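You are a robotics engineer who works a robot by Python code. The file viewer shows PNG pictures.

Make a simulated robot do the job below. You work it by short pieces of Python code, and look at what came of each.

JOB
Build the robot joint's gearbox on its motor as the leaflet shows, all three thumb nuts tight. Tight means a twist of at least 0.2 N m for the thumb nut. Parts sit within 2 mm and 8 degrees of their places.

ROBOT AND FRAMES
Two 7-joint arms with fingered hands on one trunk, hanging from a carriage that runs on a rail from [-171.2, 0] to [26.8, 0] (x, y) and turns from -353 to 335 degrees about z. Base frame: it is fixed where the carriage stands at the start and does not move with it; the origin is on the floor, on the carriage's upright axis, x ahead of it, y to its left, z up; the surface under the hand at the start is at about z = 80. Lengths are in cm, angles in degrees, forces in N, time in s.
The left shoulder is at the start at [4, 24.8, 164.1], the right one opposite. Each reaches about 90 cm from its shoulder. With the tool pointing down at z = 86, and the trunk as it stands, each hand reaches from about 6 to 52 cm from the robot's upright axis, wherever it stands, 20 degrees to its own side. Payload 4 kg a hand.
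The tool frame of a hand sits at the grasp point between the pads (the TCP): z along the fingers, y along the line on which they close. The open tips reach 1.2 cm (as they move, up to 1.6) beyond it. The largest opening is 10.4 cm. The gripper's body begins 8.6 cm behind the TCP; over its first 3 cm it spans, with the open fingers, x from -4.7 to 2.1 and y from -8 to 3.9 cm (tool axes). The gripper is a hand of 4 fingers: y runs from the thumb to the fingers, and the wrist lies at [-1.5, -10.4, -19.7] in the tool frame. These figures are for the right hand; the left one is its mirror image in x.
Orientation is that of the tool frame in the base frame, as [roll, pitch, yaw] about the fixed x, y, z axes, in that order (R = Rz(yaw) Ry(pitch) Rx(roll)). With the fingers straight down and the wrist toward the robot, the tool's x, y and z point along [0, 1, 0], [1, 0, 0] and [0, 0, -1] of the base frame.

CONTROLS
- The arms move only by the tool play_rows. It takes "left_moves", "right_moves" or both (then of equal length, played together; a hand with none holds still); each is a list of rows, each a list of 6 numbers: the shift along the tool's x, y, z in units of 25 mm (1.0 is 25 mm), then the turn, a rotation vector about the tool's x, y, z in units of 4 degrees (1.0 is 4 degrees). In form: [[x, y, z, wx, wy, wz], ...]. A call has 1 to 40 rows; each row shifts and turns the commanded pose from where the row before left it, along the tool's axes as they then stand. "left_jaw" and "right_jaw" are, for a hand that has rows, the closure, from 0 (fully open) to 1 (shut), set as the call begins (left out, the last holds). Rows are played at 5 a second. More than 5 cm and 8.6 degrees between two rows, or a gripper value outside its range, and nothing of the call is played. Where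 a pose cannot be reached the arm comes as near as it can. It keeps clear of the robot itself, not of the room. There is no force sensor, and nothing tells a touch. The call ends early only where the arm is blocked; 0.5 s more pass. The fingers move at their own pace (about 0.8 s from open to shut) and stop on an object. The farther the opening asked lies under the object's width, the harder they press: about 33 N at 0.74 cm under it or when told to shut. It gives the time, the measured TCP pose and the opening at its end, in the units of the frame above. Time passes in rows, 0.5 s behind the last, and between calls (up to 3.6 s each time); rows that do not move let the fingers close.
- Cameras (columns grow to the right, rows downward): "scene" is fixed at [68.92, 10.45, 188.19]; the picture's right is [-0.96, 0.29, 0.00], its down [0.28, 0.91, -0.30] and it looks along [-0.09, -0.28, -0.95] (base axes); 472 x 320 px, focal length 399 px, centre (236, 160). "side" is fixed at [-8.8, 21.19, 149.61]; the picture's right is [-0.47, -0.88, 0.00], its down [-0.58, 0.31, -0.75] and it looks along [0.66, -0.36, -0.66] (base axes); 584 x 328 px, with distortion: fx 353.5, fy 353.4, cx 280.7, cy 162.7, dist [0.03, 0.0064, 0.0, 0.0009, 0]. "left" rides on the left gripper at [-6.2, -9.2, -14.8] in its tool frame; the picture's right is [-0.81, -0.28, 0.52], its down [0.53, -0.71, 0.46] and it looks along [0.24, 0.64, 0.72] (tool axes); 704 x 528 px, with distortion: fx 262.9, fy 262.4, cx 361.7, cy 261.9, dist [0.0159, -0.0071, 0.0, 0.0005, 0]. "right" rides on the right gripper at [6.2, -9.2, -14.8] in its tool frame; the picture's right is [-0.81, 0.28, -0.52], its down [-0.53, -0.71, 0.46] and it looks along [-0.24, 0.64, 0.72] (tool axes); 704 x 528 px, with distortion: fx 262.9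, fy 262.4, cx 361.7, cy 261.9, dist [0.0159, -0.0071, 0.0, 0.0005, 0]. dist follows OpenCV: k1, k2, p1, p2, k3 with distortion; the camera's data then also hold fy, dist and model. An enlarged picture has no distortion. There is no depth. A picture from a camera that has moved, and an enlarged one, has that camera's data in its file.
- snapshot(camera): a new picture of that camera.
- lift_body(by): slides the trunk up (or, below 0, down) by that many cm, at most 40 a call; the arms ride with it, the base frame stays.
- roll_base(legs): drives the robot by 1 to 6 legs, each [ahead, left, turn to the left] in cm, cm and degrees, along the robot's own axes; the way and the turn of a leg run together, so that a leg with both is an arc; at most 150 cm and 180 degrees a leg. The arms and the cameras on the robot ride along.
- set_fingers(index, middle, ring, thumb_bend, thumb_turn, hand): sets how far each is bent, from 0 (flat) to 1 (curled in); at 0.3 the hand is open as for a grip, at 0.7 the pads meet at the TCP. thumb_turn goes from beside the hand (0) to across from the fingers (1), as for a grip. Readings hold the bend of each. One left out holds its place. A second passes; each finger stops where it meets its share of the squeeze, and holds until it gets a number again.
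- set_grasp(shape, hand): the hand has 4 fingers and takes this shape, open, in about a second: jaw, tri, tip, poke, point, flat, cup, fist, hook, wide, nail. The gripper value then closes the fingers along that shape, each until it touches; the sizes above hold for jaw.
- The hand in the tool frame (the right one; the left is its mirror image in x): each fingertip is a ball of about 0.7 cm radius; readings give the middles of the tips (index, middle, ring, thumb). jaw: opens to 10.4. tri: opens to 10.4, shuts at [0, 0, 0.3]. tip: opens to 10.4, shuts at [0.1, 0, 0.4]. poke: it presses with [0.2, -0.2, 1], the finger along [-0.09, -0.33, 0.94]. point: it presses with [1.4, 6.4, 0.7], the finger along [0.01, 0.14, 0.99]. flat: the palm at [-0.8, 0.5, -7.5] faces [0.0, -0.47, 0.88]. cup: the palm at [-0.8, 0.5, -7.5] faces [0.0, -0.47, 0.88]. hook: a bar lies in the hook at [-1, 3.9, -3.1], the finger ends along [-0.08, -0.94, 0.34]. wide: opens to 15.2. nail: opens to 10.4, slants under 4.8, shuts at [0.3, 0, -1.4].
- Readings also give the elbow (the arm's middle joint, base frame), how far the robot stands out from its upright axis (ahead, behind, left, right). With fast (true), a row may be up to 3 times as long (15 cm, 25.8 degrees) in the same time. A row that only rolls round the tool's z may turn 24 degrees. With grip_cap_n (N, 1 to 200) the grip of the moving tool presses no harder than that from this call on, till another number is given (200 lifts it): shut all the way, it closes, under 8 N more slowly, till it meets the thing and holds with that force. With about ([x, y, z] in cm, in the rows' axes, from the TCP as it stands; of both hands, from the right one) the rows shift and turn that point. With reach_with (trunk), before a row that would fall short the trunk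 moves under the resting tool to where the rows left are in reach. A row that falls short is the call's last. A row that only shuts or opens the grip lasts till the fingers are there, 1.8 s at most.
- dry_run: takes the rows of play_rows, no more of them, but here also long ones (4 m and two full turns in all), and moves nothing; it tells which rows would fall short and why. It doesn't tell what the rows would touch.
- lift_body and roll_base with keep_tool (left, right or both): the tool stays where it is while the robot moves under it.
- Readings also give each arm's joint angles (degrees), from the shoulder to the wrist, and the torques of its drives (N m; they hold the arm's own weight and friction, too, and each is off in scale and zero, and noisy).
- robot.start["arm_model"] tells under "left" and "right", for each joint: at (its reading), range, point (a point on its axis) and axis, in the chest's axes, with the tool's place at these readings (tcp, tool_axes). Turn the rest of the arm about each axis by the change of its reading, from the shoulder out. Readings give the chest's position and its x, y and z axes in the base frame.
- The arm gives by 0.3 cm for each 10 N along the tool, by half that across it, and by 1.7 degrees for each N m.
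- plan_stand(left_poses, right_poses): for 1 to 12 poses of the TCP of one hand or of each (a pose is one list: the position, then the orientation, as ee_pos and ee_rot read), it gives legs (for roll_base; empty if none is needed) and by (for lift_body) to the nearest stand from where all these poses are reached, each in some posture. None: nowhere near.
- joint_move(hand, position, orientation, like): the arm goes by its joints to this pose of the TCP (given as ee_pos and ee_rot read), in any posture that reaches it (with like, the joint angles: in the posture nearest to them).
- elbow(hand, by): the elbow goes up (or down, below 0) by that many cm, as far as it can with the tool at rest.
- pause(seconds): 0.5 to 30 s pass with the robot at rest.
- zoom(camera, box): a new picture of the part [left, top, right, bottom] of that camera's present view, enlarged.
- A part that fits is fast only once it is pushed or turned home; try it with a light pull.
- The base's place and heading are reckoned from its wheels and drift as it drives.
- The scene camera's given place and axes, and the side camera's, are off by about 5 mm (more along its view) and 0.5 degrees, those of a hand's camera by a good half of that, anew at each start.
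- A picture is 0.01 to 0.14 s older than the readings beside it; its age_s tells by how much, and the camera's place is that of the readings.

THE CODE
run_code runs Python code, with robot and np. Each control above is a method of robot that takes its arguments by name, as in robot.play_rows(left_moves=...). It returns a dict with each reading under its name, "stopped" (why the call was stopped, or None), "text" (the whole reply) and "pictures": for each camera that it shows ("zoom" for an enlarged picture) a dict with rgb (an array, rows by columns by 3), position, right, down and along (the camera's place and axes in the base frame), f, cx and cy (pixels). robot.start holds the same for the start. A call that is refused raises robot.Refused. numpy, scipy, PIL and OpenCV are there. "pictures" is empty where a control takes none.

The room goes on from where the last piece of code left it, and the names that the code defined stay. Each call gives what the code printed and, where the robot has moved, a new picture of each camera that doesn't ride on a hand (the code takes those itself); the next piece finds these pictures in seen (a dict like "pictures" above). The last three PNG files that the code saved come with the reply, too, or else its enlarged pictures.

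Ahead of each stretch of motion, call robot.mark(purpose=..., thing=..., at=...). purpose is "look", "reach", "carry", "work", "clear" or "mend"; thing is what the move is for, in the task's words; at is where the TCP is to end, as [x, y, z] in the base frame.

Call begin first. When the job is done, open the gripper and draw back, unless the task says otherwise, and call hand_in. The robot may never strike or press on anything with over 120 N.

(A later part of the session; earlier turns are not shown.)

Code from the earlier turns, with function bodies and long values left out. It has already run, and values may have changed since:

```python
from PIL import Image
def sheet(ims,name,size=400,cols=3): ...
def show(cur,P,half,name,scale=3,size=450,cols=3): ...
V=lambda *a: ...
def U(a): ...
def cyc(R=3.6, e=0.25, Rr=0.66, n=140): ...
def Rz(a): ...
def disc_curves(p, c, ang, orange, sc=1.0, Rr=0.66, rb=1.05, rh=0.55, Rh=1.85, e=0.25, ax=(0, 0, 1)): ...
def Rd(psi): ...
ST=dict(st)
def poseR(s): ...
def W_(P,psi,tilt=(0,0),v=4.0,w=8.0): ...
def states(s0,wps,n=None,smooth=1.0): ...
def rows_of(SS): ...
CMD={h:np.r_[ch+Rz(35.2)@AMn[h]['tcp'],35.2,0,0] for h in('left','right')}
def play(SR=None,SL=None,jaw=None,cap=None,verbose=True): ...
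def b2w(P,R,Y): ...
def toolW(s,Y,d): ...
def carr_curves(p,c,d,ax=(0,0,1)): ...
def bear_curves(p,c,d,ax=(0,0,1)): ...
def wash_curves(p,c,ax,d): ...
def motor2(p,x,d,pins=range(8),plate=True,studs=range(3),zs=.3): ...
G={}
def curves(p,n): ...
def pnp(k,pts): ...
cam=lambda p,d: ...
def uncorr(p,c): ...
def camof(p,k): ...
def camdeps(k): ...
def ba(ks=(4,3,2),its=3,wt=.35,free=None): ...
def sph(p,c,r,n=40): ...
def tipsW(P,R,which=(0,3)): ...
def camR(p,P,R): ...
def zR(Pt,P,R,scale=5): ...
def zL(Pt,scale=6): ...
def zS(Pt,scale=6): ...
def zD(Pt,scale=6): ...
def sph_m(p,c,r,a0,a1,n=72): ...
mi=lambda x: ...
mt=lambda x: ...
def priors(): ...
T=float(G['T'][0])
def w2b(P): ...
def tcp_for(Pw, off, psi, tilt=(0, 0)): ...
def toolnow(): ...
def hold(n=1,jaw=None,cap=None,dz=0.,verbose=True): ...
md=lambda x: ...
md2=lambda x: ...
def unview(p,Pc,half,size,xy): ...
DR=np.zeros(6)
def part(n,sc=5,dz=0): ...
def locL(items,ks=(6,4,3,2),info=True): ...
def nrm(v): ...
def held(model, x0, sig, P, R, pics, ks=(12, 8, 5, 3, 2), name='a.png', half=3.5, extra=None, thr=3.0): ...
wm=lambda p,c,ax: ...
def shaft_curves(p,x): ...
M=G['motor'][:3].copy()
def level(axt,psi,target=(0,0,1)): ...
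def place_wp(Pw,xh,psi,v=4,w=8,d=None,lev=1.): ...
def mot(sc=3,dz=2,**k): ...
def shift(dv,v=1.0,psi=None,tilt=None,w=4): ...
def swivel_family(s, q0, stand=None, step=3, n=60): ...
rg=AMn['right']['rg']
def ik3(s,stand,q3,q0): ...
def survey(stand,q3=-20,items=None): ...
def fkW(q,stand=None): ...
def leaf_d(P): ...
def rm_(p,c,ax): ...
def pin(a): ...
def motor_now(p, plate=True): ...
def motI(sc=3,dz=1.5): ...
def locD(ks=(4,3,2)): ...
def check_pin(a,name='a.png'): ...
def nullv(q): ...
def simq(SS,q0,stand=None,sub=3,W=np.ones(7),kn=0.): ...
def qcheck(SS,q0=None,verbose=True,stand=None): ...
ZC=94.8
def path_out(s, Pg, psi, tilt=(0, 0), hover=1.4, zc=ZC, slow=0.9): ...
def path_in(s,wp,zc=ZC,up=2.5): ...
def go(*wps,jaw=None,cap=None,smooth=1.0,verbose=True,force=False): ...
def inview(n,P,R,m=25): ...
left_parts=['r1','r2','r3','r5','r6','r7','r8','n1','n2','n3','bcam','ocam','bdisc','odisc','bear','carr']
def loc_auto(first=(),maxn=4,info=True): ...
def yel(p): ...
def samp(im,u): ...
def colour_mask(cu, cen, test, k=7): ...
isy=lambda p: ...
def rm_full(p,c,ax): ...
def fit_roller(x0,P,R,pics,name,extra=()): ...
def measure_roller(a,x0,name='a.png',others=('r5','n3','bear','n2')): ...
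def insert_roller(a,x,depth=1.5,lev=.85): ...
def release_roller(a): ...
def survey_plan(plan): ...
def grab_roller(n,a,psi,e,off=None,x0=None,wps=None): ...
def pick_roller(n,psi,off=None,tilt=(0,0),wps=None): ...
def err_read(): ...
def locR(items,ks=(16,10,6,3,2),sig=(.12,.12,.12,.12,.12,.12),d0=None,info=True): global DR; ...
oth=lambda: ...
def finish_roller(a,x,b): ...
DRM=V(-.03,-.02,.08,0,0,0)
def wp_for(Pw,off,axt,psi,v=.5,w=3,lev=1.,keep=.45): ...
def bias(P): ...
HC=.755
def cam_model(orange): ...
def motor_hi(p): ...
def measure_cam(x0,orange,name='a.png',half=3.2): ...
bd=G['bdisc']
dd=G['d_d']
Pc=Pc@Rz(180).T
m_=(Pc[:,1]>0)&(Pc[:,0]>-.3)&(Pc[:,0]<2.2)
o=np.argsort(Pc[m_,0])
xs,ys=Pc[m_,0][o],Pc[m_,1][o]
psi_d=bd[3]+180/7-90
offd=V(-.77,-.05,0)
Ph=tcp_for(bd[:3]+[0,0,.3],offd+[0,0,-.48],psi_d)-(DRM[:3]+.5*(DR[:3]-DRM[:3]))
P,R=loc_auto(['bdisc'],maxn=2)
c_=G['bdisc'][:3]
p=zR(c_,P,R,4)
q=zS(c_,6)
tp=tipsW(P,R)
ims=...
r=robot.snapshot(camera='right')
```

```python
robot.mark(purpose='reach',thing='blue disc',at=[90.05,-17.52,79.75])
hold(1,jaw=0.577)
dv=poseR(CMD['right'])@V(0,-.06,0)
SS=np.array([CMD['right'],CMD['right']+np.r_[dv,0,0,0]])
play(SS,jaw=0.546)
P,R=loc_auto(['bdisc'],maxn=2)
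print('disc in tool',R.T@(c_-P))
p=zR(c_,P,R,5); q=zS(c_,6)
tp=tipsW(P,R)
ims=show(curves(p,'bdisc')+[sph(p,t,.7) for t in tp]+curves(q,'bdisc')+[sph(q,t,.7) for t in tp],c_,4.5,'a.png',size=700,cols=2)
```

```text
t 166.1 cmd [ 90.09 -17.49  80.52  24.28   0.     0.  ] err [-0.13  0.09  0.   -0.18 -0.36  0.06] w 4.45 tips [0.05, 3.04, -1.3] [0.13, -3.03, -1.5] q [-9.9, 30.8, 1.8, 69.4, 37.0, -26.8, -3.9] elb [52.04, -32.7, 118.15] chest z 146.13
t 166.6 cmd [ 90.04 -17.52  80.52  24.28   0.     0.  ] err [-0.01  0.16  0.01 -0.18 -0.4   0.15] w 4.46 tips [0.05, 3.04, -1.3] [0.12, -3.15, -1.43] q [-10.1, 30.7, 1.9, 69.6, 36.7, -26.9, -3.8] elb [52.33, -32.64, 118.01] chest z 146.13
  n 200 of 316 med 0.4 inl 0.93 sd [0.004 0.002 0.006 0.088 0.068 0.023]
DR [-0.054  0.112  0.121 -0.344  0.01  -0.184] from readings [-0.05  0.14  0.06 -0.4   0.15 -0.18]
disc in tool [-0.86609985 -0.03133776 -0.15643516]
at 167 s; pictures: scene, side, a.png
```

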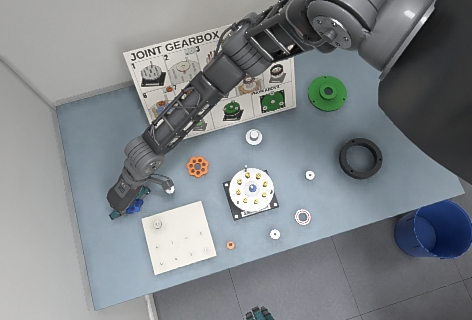

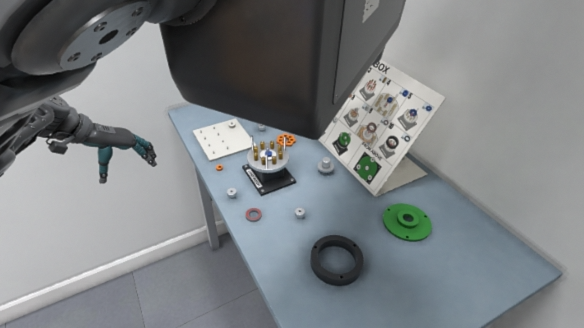

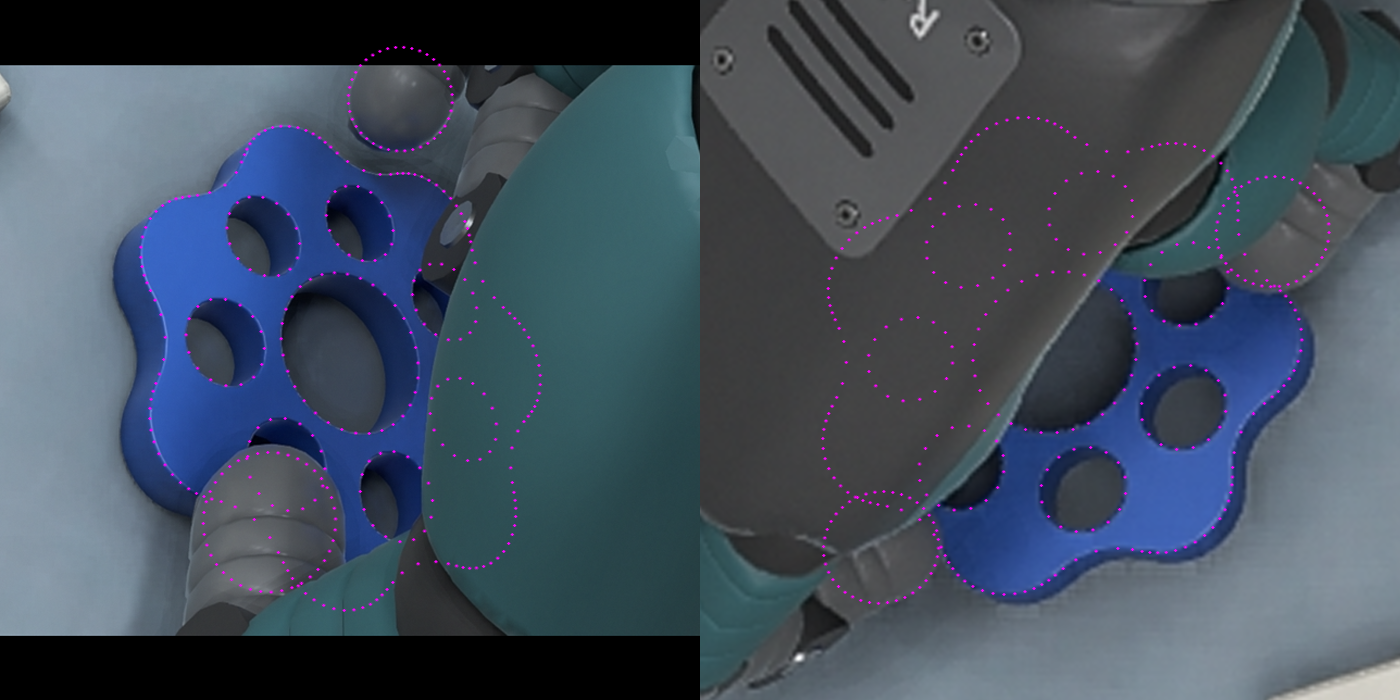

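```python
go(shift([0,0,-.72],v=.3),smooth=.5)
P,R=loc_auto([],maxn=3)
P,R=loc_auto(['bdisc'],maxn=2)
print('disc in tool',R.T@(c_-P))
p=zR(c_,P,R,5); q=zS(c_,6)
tp=tipsW(P,R)
ims=show(curves(p,'bdisc')+[sph(p,t,.7) for t in tp]+curves(q,'bdisc')+[sph(q,t,.7) for t in tp],c_,4.5,'a.png',size=700,cols=2)
```

```text
t 167.8 cmd [ 90.04 -17.52  79.8   24.28   0.     0.  ] err [-0.07  0.09  0.33 -0.18 -0.31 -0.03] w 4.7 tips [0.05, 3.04, -1.3] [0.12, -3.15, -1.43] q [-9.3, 30.6, 1.2, 68.0, 37.5, -25.7, -4.6] elb [52.19, -32.27, 117.96] chest z 146.13
  n 19 of 33 med 0.35 inl 0.84 sd [0.005 0.023 0.032 0.12  0.116 0.117]
DR [ 0.012  0.139  0.488 -0.313  0.004 -0.191] from readings [-0.11  0.07  0.38 -0.31 -0.03 -0.18]
  n 193 of 316 med 0.34 inl 0.93 sd [0.004 0.002 0.005 0.089 0.057 0.017]
DR [ 0.006  0.073  0.234 -0.431 -0.284 -0.326] from readings [-0.11  0.07  0.38 -0.31 -0.03 -0.18]
disc in tool [-0.81220492 -0.06709859 -0.76022341]
at 168 s; pictures: scene, side, a.png
```

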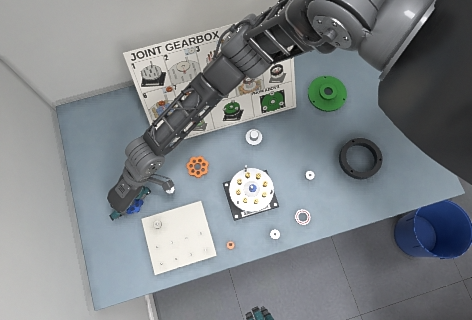

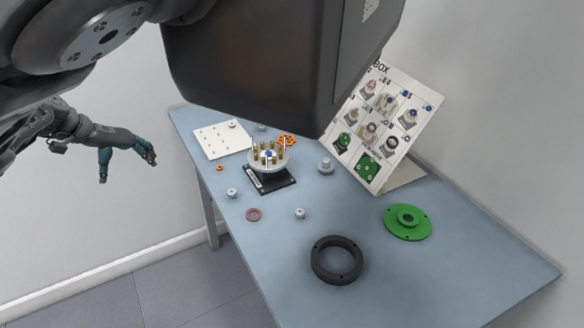

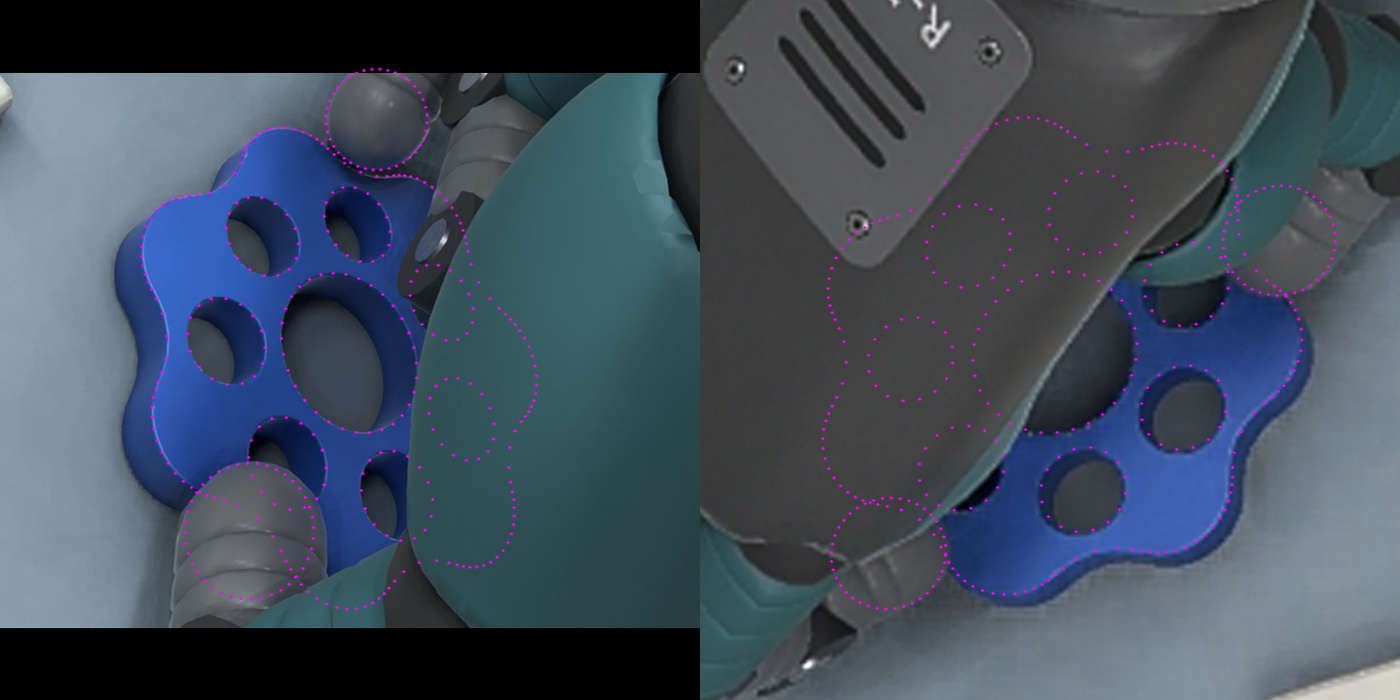

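```python
hold(1,jaw=1.0,cap=4)
print(ST['right_fingertips'])
def disc_model(orange):
    return lambda p,c,ax,ang: disc_curves(p,c,ang,orange,*G['d_d'],ax=ax)
robot.mark(purpose='carry',thing='blue disc',at=[58.5,-9.6,88.8])
go(shift([0,0,1.6],v=.7),smooth=.5)
left_parts.remove('bdisc')
P,R=toolW(CMD['right'],G['Y'],DRM.tolist()+[0,0,0] if len(DRM)==3 else DRM)
x0=V(-.81,-.05,-.76,0,0,bd[3]); cw=P+R@x0[:3]
xh,c,ax=held(disc_model(False),x0,[.2,.2,.2,.1,.1,4],P,R,[zR(cw,P,R,5)],ks=(20,12,8,5,3,2),half=4.5)
```

```text
t 168.7 cmd [ 90.04 -17.52  79.8   24.28   0.     0.  ] err [-0.11  0.08  0.33 -0.18 -0.14 -0.17] w 4.48 tips [0.05, 3.04, -1.3] [0.12, -3.15, -1.43] q [-9.4, 30.6, 1.2, 68.1, 37.5, -25.7, -4.6] elb [52.19, -32.27, 117.96] chest z 146.14
[[0.05, 3.04, -1.3], [-0.91, -0.45, -5.01], [-2.45, -0.71, -5.9], [0.12, -3.15, -1.43]]
t 169.9 cmd [ 90.04 -17.52  81.4   24.28   0.     0.  ] err [ 0.15  0.1   0.02 -0.08 -0.27 -0.12] w 4.61 tips [0.05, 2.96, -1.31] [0.12, -3.15, -1.43] q [-11.0, 31.0, 2.7, 71.7, 36.1, -28.2, -2.8] elb [51.73, -33.03, 118.24] chest z 146.13
  n 173 of 284 med 0.31 inl 0.92 sd [0.008 0.013 0.019 0.003 0.002 0.092]
in tool [-0.865  0.025 -0.66  -0.022  0.03  88.241] world [ 90.39  -18.245  82.137] tilt [ 2.1  -0.41]
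at 170 s; pictures: scene, side, a.png
```

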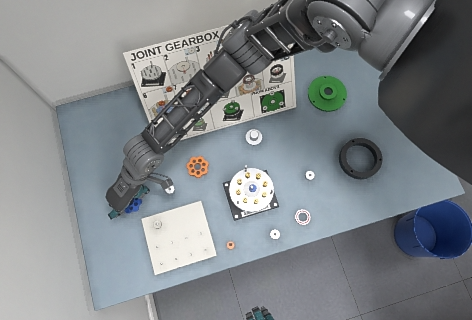

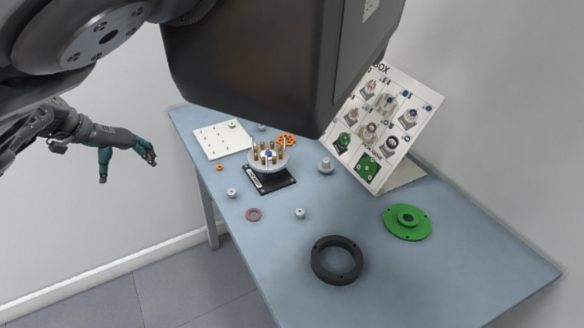

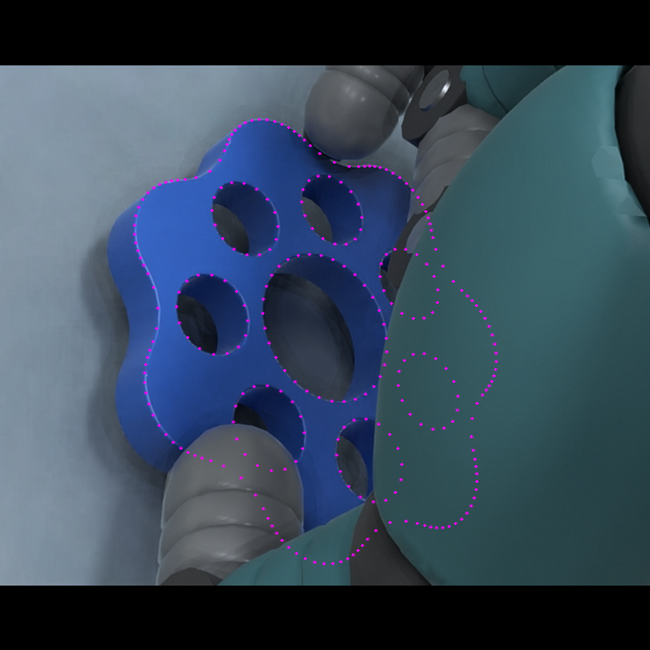

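```python
print(DRM, ZC)
rel=xh[5]-CMD['right'][3]   # hole direction relative to psi
psi_p=25.714-rel
print('psi',psi_p)
Cb=M+V(-.248,0,0)
DR=np.array(DRM,float) if len(DRM)==6 else np.r_[DRM,0,0,0]
wp=wp_for(Cb+[0,0,3.2+HC],xh[:3],V(xh[3],xh[4],-1),psi_p,v=1.2,w=4)
print(wp)
L=path_in(CMD['right'],wp,zc=94.2,up=2.0)
SS=states(CMD['right'],L); qcheck(SS)
print(np.round(SS,1))
```

```text
[-0.03 -0.02  0.08  0.    0.    0.  ] 94.8
psi -38.24798301048571
(array([ 58.60090196,  -9.90298345,  90.73532905, -38.24798301,  -2.05080207,  -0.60089247]), 1.2, 4)
BAD end [-47 -42   6 121 -65 -46  70] j1min -49 j2 -44 31 j4 71 128 |j5| 64 j6 -49 -28 |j7| 70 elbow y -34 step 10 rows 18
[[ 90.  -17.5  81.4  24.3   0.    0. ]
 [ 90.  -17.5  81.8  24.3   0.    0. ]
 [ 89.7 -17.5  82.8  23.9  -0.   -0. ]
 [ 88.1 -17.1  84.2  21.8  -0.1  -0. ]
 [ 85.1 -16.4  85.7  18.2  -0.2  -0.1]
 [ 81.9 -15.7  87.2  14.2  -0.3  -0.1]
 [ 78.7 -15.   88.7  10.2  -0.5  -0.1]
 [ 75.5 -14.3  90.2   6.2  -0.6  -0.2]
 [ 72.3 -13.6  91.7   2.2  -0.7  -0.2]
 [ 69.3 -12.9  92.9  -2.4  -0.9  -0.3]
 [ 66.8 -12.3  93.5  -8.8  -1.1  -0.3]
 [ 64.7 -11.7  93.7 -16.3  -1.3  -0.4]
 [ 62.6 -11.1  93.9 -23.9  -1.6  -0.5]
 [ 60.5 -10.5  94.  -31.4  -1.8  -0.5]
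 [ 59.1 -10.   93.8 -36.5  -2.   -0.6]
 [ 58.6  -9.9  92.9 -38.2  -2.1  -0.6]
 [ 58.6  -9.9  91.8 -38.2  -2.1  -0.6]
 [ 58.6  -9.9  91.  -38.2  -2.1  -0.6]
 [ 58.6  -9.9  90.7 -38.2  -2.1  -0.6]]
at 170 s; pictures: none, as the robot has not moved
```

```python
print(rg)
Q,e=simq(SS,ST['right_joint angles'],kn=.01); print(np.round(Q[::3])); print(np.round([fkW(q)[2][3] for q in Q[::3]]))
print(robot.dry_run(right_moves=rows_of(SS))['text'])
for ps in (-38.25,13.2,64.6,116,141.8):
    wp=wp_for(Cb+[0,0,3.2+HC],xh[:3],V(xh[3],xh[4],-1),ps,v=1.2,w=4)
    SS_=states(CMD['right'],path_in(CMD['right'],wp,zc=94.2,up=2.0)); print(ps,end=' '); qcheck(SS_)
for k in range(7):
    ps=psi_p+k*360/7; R_=Rd(ps); c0=V(-.248,0,0)
    out=[]
    for i,sg in((0,1),(3,-1)):
        t=np.array(ST['right_fingertips'][i]); b=c0+R_@(t-xh[:3]); u=sg*U(ps)
        dp=min(np.linalg.norm((b-3.605*U(45*j))[:2]) for j in range(8))
        ds=[]
        for a in(30,150,270):
            v=5.156*U(a)-b; v[2]=0; al=v@u
            ds.append(np.linalg.norm(v-u*np.clip(al,0,3)))
        out+=[round(float(np.degrees(np.arctan2(b[1],b[0]))),1),round(float(np.linalg.norm(b[:2])),2),'pin',round(dp,2),'stud',round(min(ds),2)]
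    print(round(ps,1),out)
```

```text
[[ -66.  170.]
 [ -23.  147.]
 [-147.  147.]
 [   2.  144.]
 [-164.  164.]
 [-115.  115.]
 [-172.  172.]]
[[-11.  31.   3.  72.  36. -28.  -3.]
 [-17.  29.   8.  83.  29. -33.   4.]
 [-30.  11.  15. 107.   5. -45.  20.]
 [-41.  -9.  12. 125. -17. -50.  30.]
 [-47. -33.   7. 128. -46. -47.  48.]
 [-49. -44.   4. 125. -64. -46.  67.]
 [-47. -42.   6. 121. -65. -46.  70.]]
[[ 52. -33. 118.]
 [ 49. -34. 118.]
 [ 37. -31. 117.]
 [ 26. -25. 120.]
 [ 20. -14. 125.]
 [ 18.  -9. 128.]
 [ 19. -10. 127.]]
every row is in reach
right fingertips at the last pose, as now bent (base frame): [[61.0, -11.5, 92.2], [57.7, -10.1, 96.3], [56.5, -11.2, 97.1], [56.2, -7.7, 92.1]]
-38.25 BAD end [-47 -42   6 121 -65 -46  70] j1min -49 j2 -44 31 j4 71 128 |j5| 64 j6 -49 -28 |j7| 70 elbow y -34 step 10 rows 18
13.2 ok  end [-58 -14   3 126 -22 -30  22] j1min -60 j2 -13 31 j4 71 131 |j5| 37 j6 -42 -28 |j7| 22 elbow y -35 step 8 rows 16
64.6 ok  end [-59  37  -3 124  22 -22  -9] j1min -62 j2 28 36 j4 71 129 |j5| 37 j6 -35 -22 |j7| 8 elbow y -46 step 8 rows 16
116 ok  end [-31  73 -31 117  89 -23 -78] j1min -56 j2 31 83 j4 71 122 |j5| 90 j6 -30 -6 |j7| 77 elbow y -47 step 19 rows 20
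141.8 ok  end [-26  64 -26 113  87 -51 -98] j1min -51 j2 31 76 j4 71 118 |j5| 97 j6 -50 -12 |j7| 97 elbow y -47 step 16 rows 21
-38.2 [-22.7, 2.84, 'pin', np.float64(1.45), 'stud', np.float64(4.11), 127.9, 3.47, 'pin', np.float64(0.46), 'stud', np.float64(1.57)]
13.2 [33.0, 2.86, 'pin', np.float64(1.0), 'stud', np.float64(0.52), 176.2, 3.57, 'pin', np.float64(0.24), 'stud', np.float64(2.49)]
64.6 [86.5, 3.05, 'pin', np.float64(0.59), 'stud', np.float64(4.07), -135.6, 3.5, 'pin', np.float64(0.11), 'stud', np.float64(3.42)]
116.0 [136.5, 3.25, 'pin', np.float64(0.37), 'stud', np.float64(1.74), -85.5, 3.3, 'pin', np.float64(0.41), 'stud', np.float64(1.06)]
167.5 [-175.6, 3.32, 'pin', np.float64(0.39), 'stud', np.float64(2.52), -32.0, 3.11, 'pin', np.float64(0.9), 'stud', np.float64(4.39)]
218.9 [-127.5, 3.22, 'pin', np.float64(0.59), 'stud', np.float64(3.25), 23.4, 3.1, 'pin', np.float64(1.35), 'stud', np.float64(0.03)]
270.3 [-76.9, 3.01, 'pin', np.float64(0.96), 'stud', np.float64(0.7), 77.3, 3.26, 'pin', np.float64(0.83), 'stud', np.float64(3.79)]
at 170 s; pictures: scene, side
```

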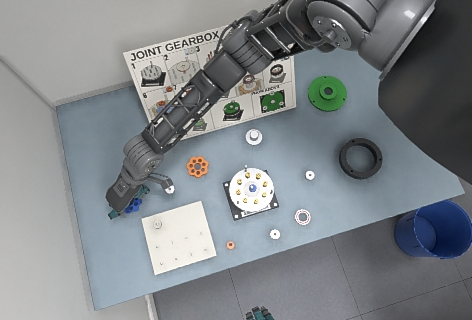

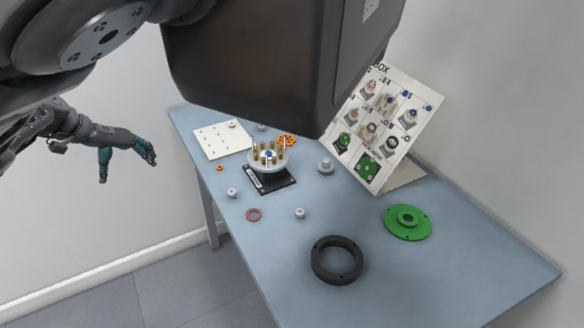

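```python
psi_p=psi_p+2*360/7
wp=wp_for(Cb+[0,0,3.1+HC],xh[:3],V(xh[3],xh[4],-1),psi_p,v=1.2,w=4)
robot.mark(purpose='carry',thing='blue disc',at=[float(v) for v in np.round(wp[0][:3]-[0,0,1.4],1)])
go(*path_in(CMD['right'],wp,zc=94.2,up=2.0))
def measure_disc(x0,orange,name='a.png',half=5.5,Ct=None):
    locL([motI(6,2)]+[part(n,6) for n in oth()],info=False)
    P,R=locR([motI(2.5,1)]+[part(n) for n in oth()]); c_=P+R@x0[:3]
    ps=[zR(c_,P,R,3.5),zL(c_,5),zD(c_)]
    x,c,ax=held(disc_model(orange),x0,[.15,.15,.15,.1,.1,3],P,R,ps[:1],ks=(12,8,5,3,2),half=half,name=None)
    show(sum([disc_model(orange)(p,c,ax,x[5])+motor_now(p) for p in ps],[]),c,half,name,size=650)
    b=c-ax*HC-M; print('bottom centre from the motor axis',np.round(b,3),'angle off',round((x[5]-180+180/7)%(360/7)-180/7,2)); return x,b,P,R
x0=xh.copy(); x0[5]=rel+CMD['right'][3]
xh,b,P,R=measure_disc(x0,False)
```

```text
t 173.6 cmd [ 57.31 -10.21  90.64  64.61   1.04  -1.87] err [ 0.01  0.2   0.08  0.01 -0.11  0.1 ] w 4.46 tips [0.06, 2.95, -1.43] [0.12, -3.15, -1.43] q [-58.3, 34.7, -2.7, 123.9, 24.2, -23.2, -12.0] elb [37.28, -45.27, 129.6] chest z 146.13
  n 548 of 847 med 0.28 inl 0.88 sd [0.005 0.004 0.007 0.021 0.021 0.014]
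DR [-0.114  0.156  0.12  -0.091  0.019  0.004] from readings [-0.03  0.18  0.13 -0.11  0.1   0.01]
  n 177 of 284 med 0.24 inl 0.92 sd [0.011 0.017 0.024 0.004 0.003 0.122]
in tool [ -0.836   0.005  -0.651  -0.045   0.018 128.802] world [ 57.934 -10.357  91.425] tilt [ 0.91 -1.11]
bottom centre from the motor axis [-0.379  0.18   3.131] angle off 0.23
at 174 s; pictures: scene, side, a.png
```

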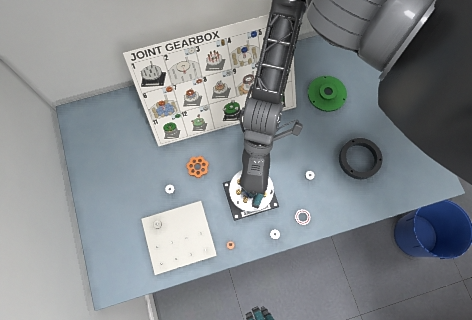

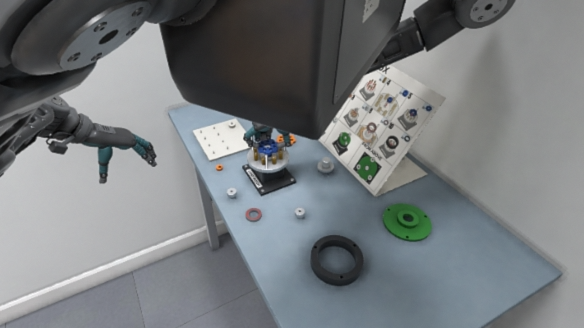

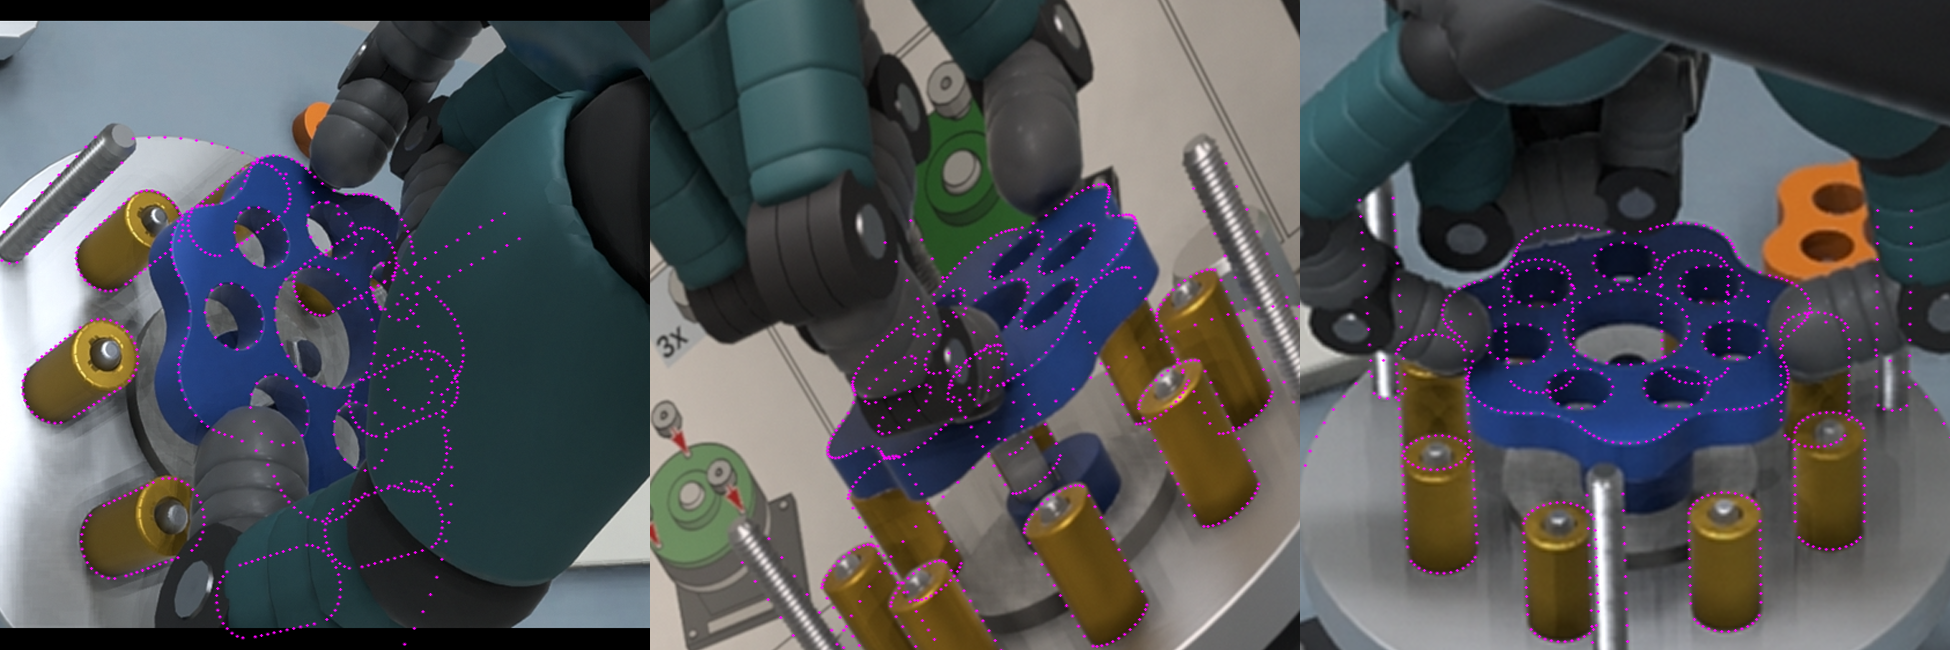

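```python
wp=wp_for(Cb+[0,0,2.3+HC],xh[:3],V(xh[3],xh[4],-1),CMD['right'][3]-.2,v=.4,w=3,lev=.8,keep=.6)
print(wp[0]-CMD['right'])
go(wp,smooth=.5)
xh,b,P,R=measure_disc(xh,False)
```

```text
[ 0.09592482 -0.10301341 -0.82912123 -0.2        -0.92510649 -0.72064171]
t 174.8 cmd [ 57.4  -10.32  89.81  64.41   0.12  -2.59] err [-0.08  0.33 -0.09 -0.29 -0.04 -0.01] w 4.46 tips [0.06, 2.95, -1.43] [0.12, -3.15, -1.43] q [-57.3, 32.8, -3.3, 122.4, 22.3, -23.1, -12.4] elb [36.68, -44.27, 128.82] chest z 146.13
  n 550 of 846 med 0.29 inl 0.9 sd [0.004 0.004 0.007 0.023 0.02  0.015]
DR [-0.106  0.163  0.011  0.029 -0.005 -0.362] from readings [-0.12  0.31 -0.04 -0.03 -0.01 -0.29]
  n 177 of 284 med 0.32 inl 0.95 sd [0.011 0.017 0.025 0.004 0.003 0.12 ]
in tool [ -0.823  -0.009  -0.674  -0.049   0.019 128.271] world [ 58.007 -10.459  90.524] tilt [ 0.41 -0.41]
bottom centre from the motor axis [-0.3    0.07   2.229] angle off -0.3
at 175 s; pictures: scene, side, a.png
```

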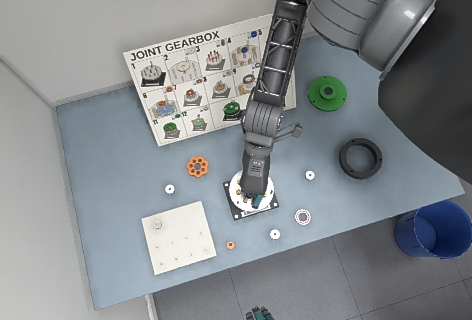

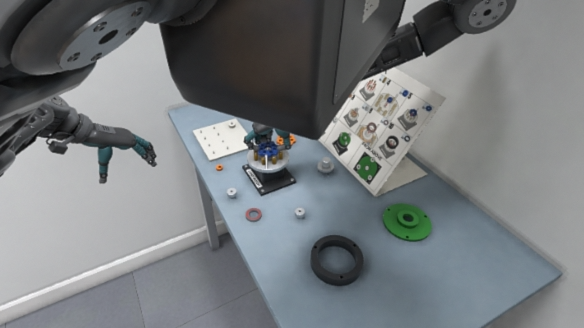

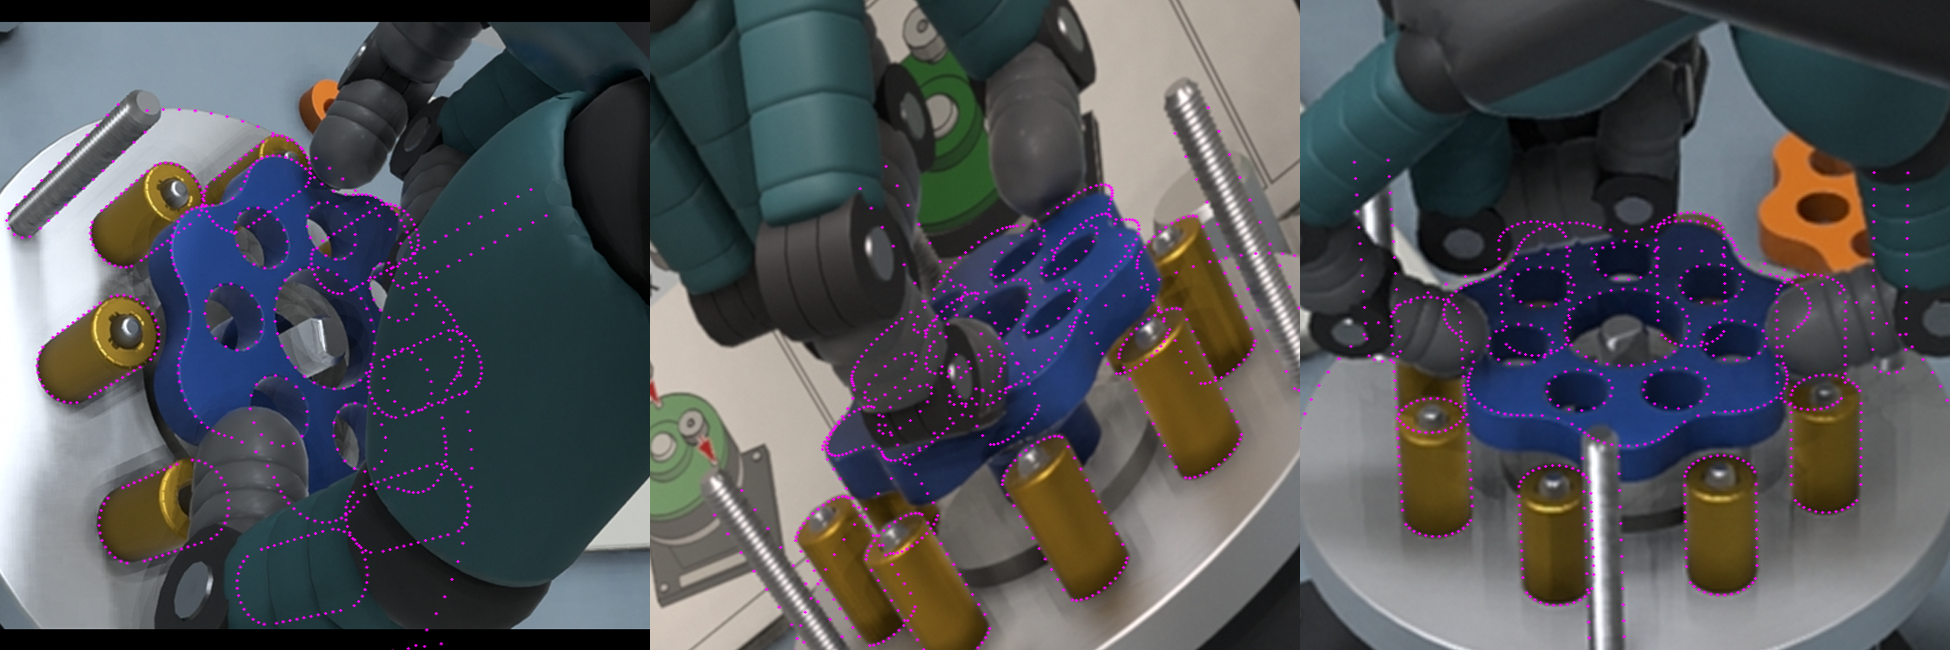

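```python
go(shift([.04,-.06,-.5],v=.25),smooth=.5)
xh,b,P,R=measure_disc(xh,False)
```

```text
t 175.8 cmd [ 57.44 -10.38  89.31  64.41   0.12  -2.59] err [-0.1   0.18 -0.1  -0.18 -0.08 -0.1 ] w 4.46 tips [0.06, 2.95, -1.43] [0.12, -3.15, -1.43] q [-56.8, 32.9, -3.6, 121.5, 22.4, -22.6, -12.5] elb [36.84, -44.59, 128.62] chest z 146.13
  n 543 of 846 med 0.33 inl 0.88 sd [0.004 0.004 0.008 0.024 0.019 0.015]
DR [-0.053  0.082  0.134 -0.044 -0.074 -0.3  ] from readings [-0.14  0.16 -0.05 -0.07 -0.1  -0.19]
  n 177 of 284 med 0.34 inl 0.93 sd [0.012 0.018 0.027 0.004 0.003 0.125]
in tool [ -0.83   -0.     -0.662  -0.048   0.017 128.371] world [ 58.109 -10.593  90.136] tilt [ 0.25 -0.37]
bottom centre from the motor axis [-0.196 -0.065  1.841] angle off -0.2
at 176 s; pictures: scene, side, a.png
```

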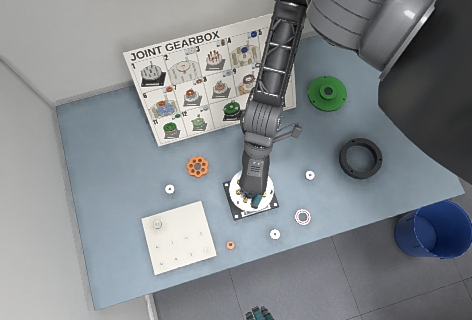

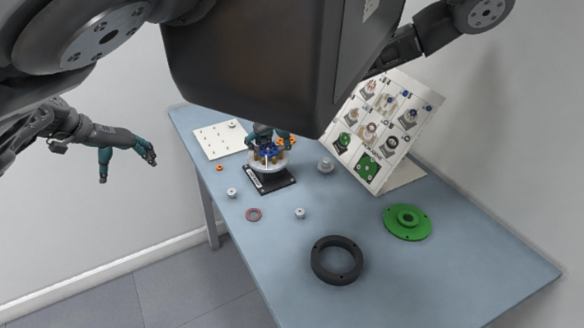

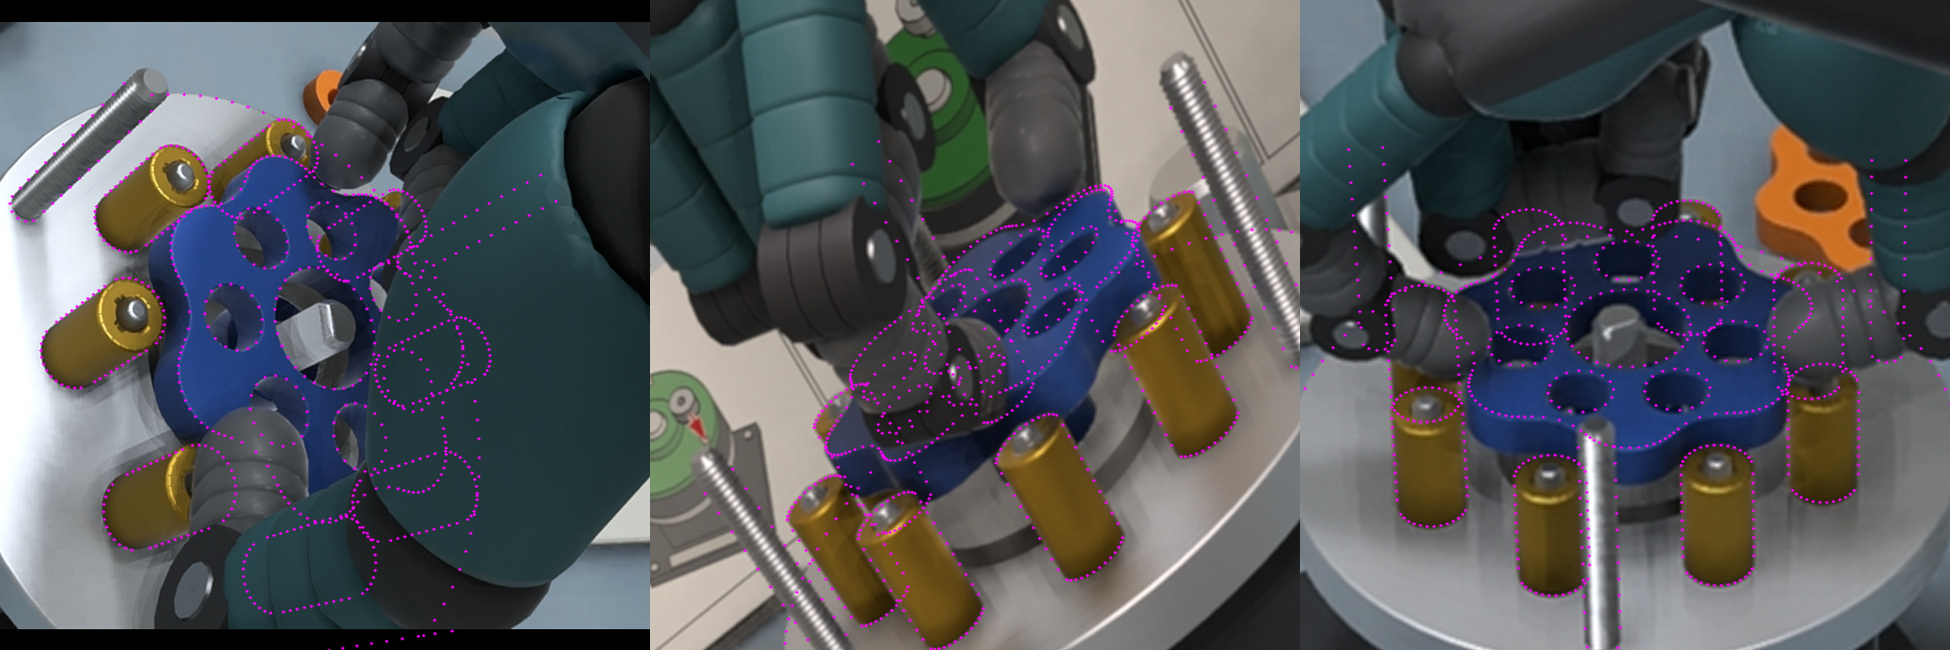

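```python
go(shift([-.03,.04,-.2],v=.2),smooth=.3)
xh,b,P,R=measure_disc(xh,False,name=None)
if np.linalg.norm(b[:2]-[-.248,0])<.075:
    robot.mark(purpose='clear',thing='blue disc',at=[float(v) for v in np.round(CMD['right'][:3],1)])
    hold(2,jaw=0.545)
    c=Cb+[0,0,.405+HC]
    ps=[zR(c,P,R,3.5),zL(c,5),zD(c)]
    show(sum([disc_model(False)(p,c,V(0,0,1),180) for p in ps],[]),c,5.5,'a.png',size=650)
```

```text
t 176.3 cmd [ 57.41 -10.34  89.11  64.41   0.12  -2.59] err [-0.11  0.08  0.23 -0.18 -0.08 -0.1 ] w 4.46 tips [0.06, 2.95, -1.43] [0.12, -3.15, -1.43] q [-56.7, 32.9, -3.7, 121.3, 22.4, -22.6, -12.5] elb [37.08, -44.35, 128.51] chest z 146.13
  n 534 of 846 med 0.33 inl 0.86 sd [0.004 0.004 0.008 0.025 0.022 0.015]
DR [-0.053  0.068  0.2   -0.071 -0.072 -0.313] from readings [-0.15  0.06  0.28 -0.07 -0.1  -0.19]
  n 177 of 284 med 0.35 inl 0.96 sd [0.012 0.018 0.026 0.004 0.003 0.121]
in tool [ -0.829  -0.001  -0.665  -0.048   0.019 128.312] world [ 58.079 -10.567  90.004] tilt [ 0.27 -0.27]
bottom centre from the motor axis [-0.226 -0.04   1.71 ] angle off -0.26
t 177.0 cmd [ 57.41 -10.34  89.11  64.41   0.12  -2.59] err [-0.1   0.08  0.23 -0.18 -0.08 -0.1 ] w 4.87 tips [0.09, 3.09, -1.35] [0.12, -3.15, -1.43] q [-56.7, 32.8, -3.7, 121.3, 22.3, -22.6, -12.5] elb [37.08, -44.35, 128.51] chest z 146.13
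at 177 s; pictures: scene, side, a.png
```

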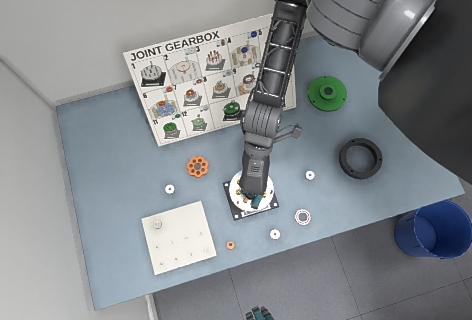

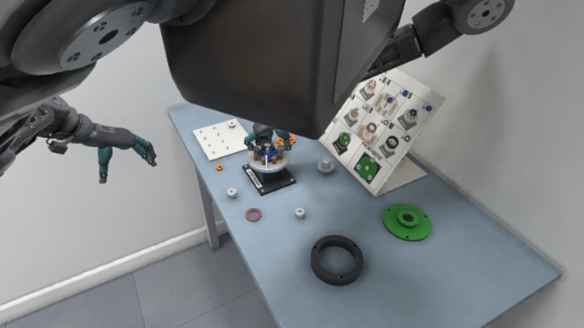

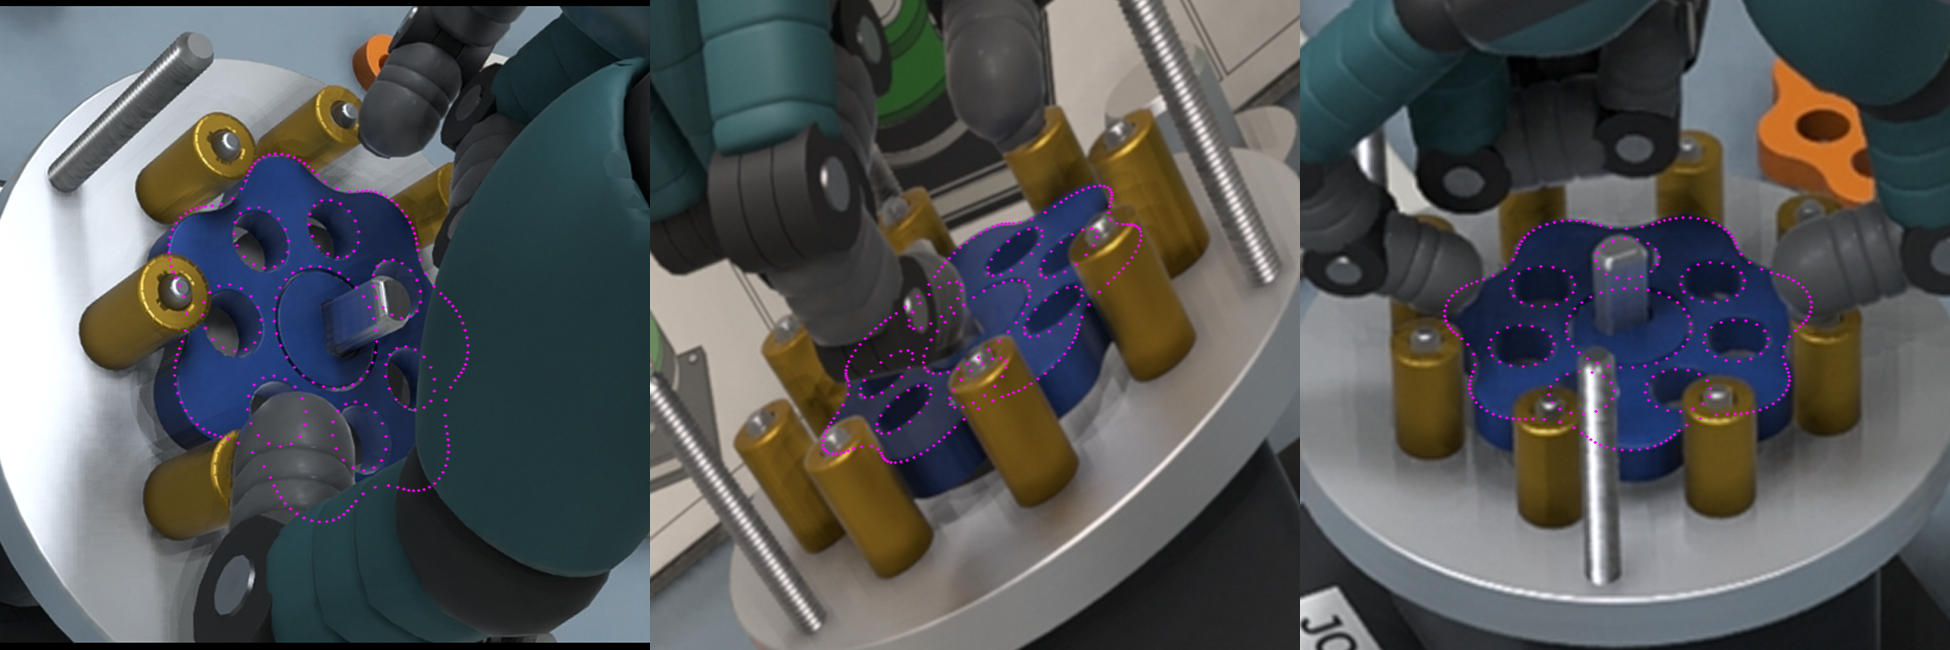

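```python
oc=G['ocam']; print(oc,G['d_c'])
cb=oc[:3]-G['d_c'][1]*U(oc[3])
for ps in (124,134,144):
    Pg=tcp_for(V(cb[0],cb[1],T+.93),(.1,-.05,-1.42),ps)
    L=path_out(CMD['right'],Pg,ps,zc=94.2)
    SS=states(CMD['right'],L); q,bad=qcheck(SS)
    s=np.r_[Pg,ps,0,0]
    wp=W_(M+[0,0,3.2],ps-73.9)
    SS2=states(s,path_in(s,wp,zc=94)); qcheck(SS2,q)
print(np.round(SS,1))
```

```text
[  67.54737112    0.74496052   80.80949065 -106.11873621] [0.98134916 0.24846363 0.49585189 0.31482501]
ok  end [  5  41 -43  79  83 -50 -89] j1min -60 j2 32 68 j4 79 128 |j5| 83 j6 -50 -22 |j7| 88 elbow y -46 step 14 rows 15
ok  end [-58  28  -1 125  10 -27   7] j1min -60 j2 27 69 j4 76 129 |j5| 83 j6 -49 -23 |j7| 90 elbow y -46 step 15 rows 17
ok  end [  9  40 -45  77  84 -56 -97] j1min -60 j2 32 70 j4 76 129 |j5| 84 j6 -56 -22 |j7| 96 elbow y -47 step 13 rows 17
ok  end [-57  38  -3 124  17 -25   3] j1min -59 j2 38 71 j4 73 128 |j5| 84 j6 -56 -20 |j7| 98 elbow y -47 step 17 rows 17
ok  end [  12   38  -47   74   83  -62 -104] j1min -60 j2 32 71 j4 73 129 |j5| 85 j6 -63 -22 |j7| 104 elbow y -47 step 14 rows 18
ok  end [-55  49  -7 123  23 -21  -1] j1min -57 j2 36 74 j4 70 127 |j5| 86 j6 -62 -18 |j7| 105 elbow y -47 step 19 rows 17
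[[ 57.4 -10.3  89.1  64.4   0.1  -2.6]
 [ 57.4 -10.3  89.7  64.4   0.1  -2.6]
 [ 57.4 -10.3  91.4  64.4   0.1  -2.6]
 [ 57.6 -10.1  93.2  66.3   0.1  -2.5]
 [ 58.1  -9.6  93.9  71.7   0.1  -2.3]
 [ 58.9  -8.8  93.9  79.4   0.1  -2.1]
 [ 59.6  -8.   93.8  87.    0.1  -1.8]
 [ 60.4  -7.2  93.8  94.7   0.1  -1.6]
 [ 61.1  -6.4  93.8 102.3   0.1  -1.3]
 [ 61.9  -5.6  93.8 110.    0.   -1. ]
 [ 62.6  -4.8  93.8 117.6   0.   -0.8]
 [ 63.4  -4.   93.7 125.3   0.   -0.5]
 [ 64.1  -3.2  93.7 132.9   0.   -0.3]
 [ 65.   -2.3  92.7 138.8   0.   -0.1]
 [ 65.8  -1.2  90.2 141.7   0.   -0. ]
 [ 66.8  -0.   86.7 142.9   0.    0. ]
 [ 67.4   0.8  83.5 143.7   0.    0. ]
 [ 67.6   1.   81.5 144.    0.    0. ]
 [ 67.6   1.   80.9 144.    0.    0. ]]
at 177 s; pictures: none, as the robot has not moved
```

```python
psi_c=134.
Pg=tcp_for(V(cb[0],cb[1],T+.93),(.1,-.05,-1.42),psi_c)
robot.mark(purpose='reach',thing='orange cam',at=[float(v) for v in np.round(Pg,1)])
go(*path_out(CMD['right'],Pg,psi_c,zc=94.2),jaw=0.71)
P,R=loc_auto(['ocam'],maxn=3)
print('cam body in tool',R.T@(cb-P), ST['right_fingertips'])
p=zR(cb,P,R,5); q=zL(cb); tp=tipsW(P,R)
ims=show(sum([curves(z,'ocam')+[sph(z,t,.7) for t in tp] for z in(p,q)],[]),cb,3.5,'a.png',size=650,cols=2)
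```

```text
t 180.9 cmd [ 67.65   1.02  80.94 134.     0.     0.  ] err [-0.11  0.32 -0.05  0.1  -0.07  0.07] w 3.08 tips [0.21, 2.21, -1.41] [0.19, -2.34, -1.5] q [8.3, 38.9, -43.5, 76.4, 82.7, -57.0, -96.8] elb [59.85, -29.85, 120.19] chest z 146.1
  n 227 of 303 med 0.15 inl 0.96 sd [0.005 0.013 0.017 0.095 0.045 0.034]
DR [-0.197  0.215 -0.029 -0.025  0.06  -0.029] from readings [-0.15  0.3  -0.   -0.07  0.07  0.1 ]
cam body in tool [ 0.10745252 -0.34172832  0.10357253] [[0.21, 2.21, -1.41], [-0.84, -0.4, -4.64], [-2.5, -0.74, -5.52], [0.19, -2.34, -1.5]]
at 181 s; pictures: scene, side, a.png
```

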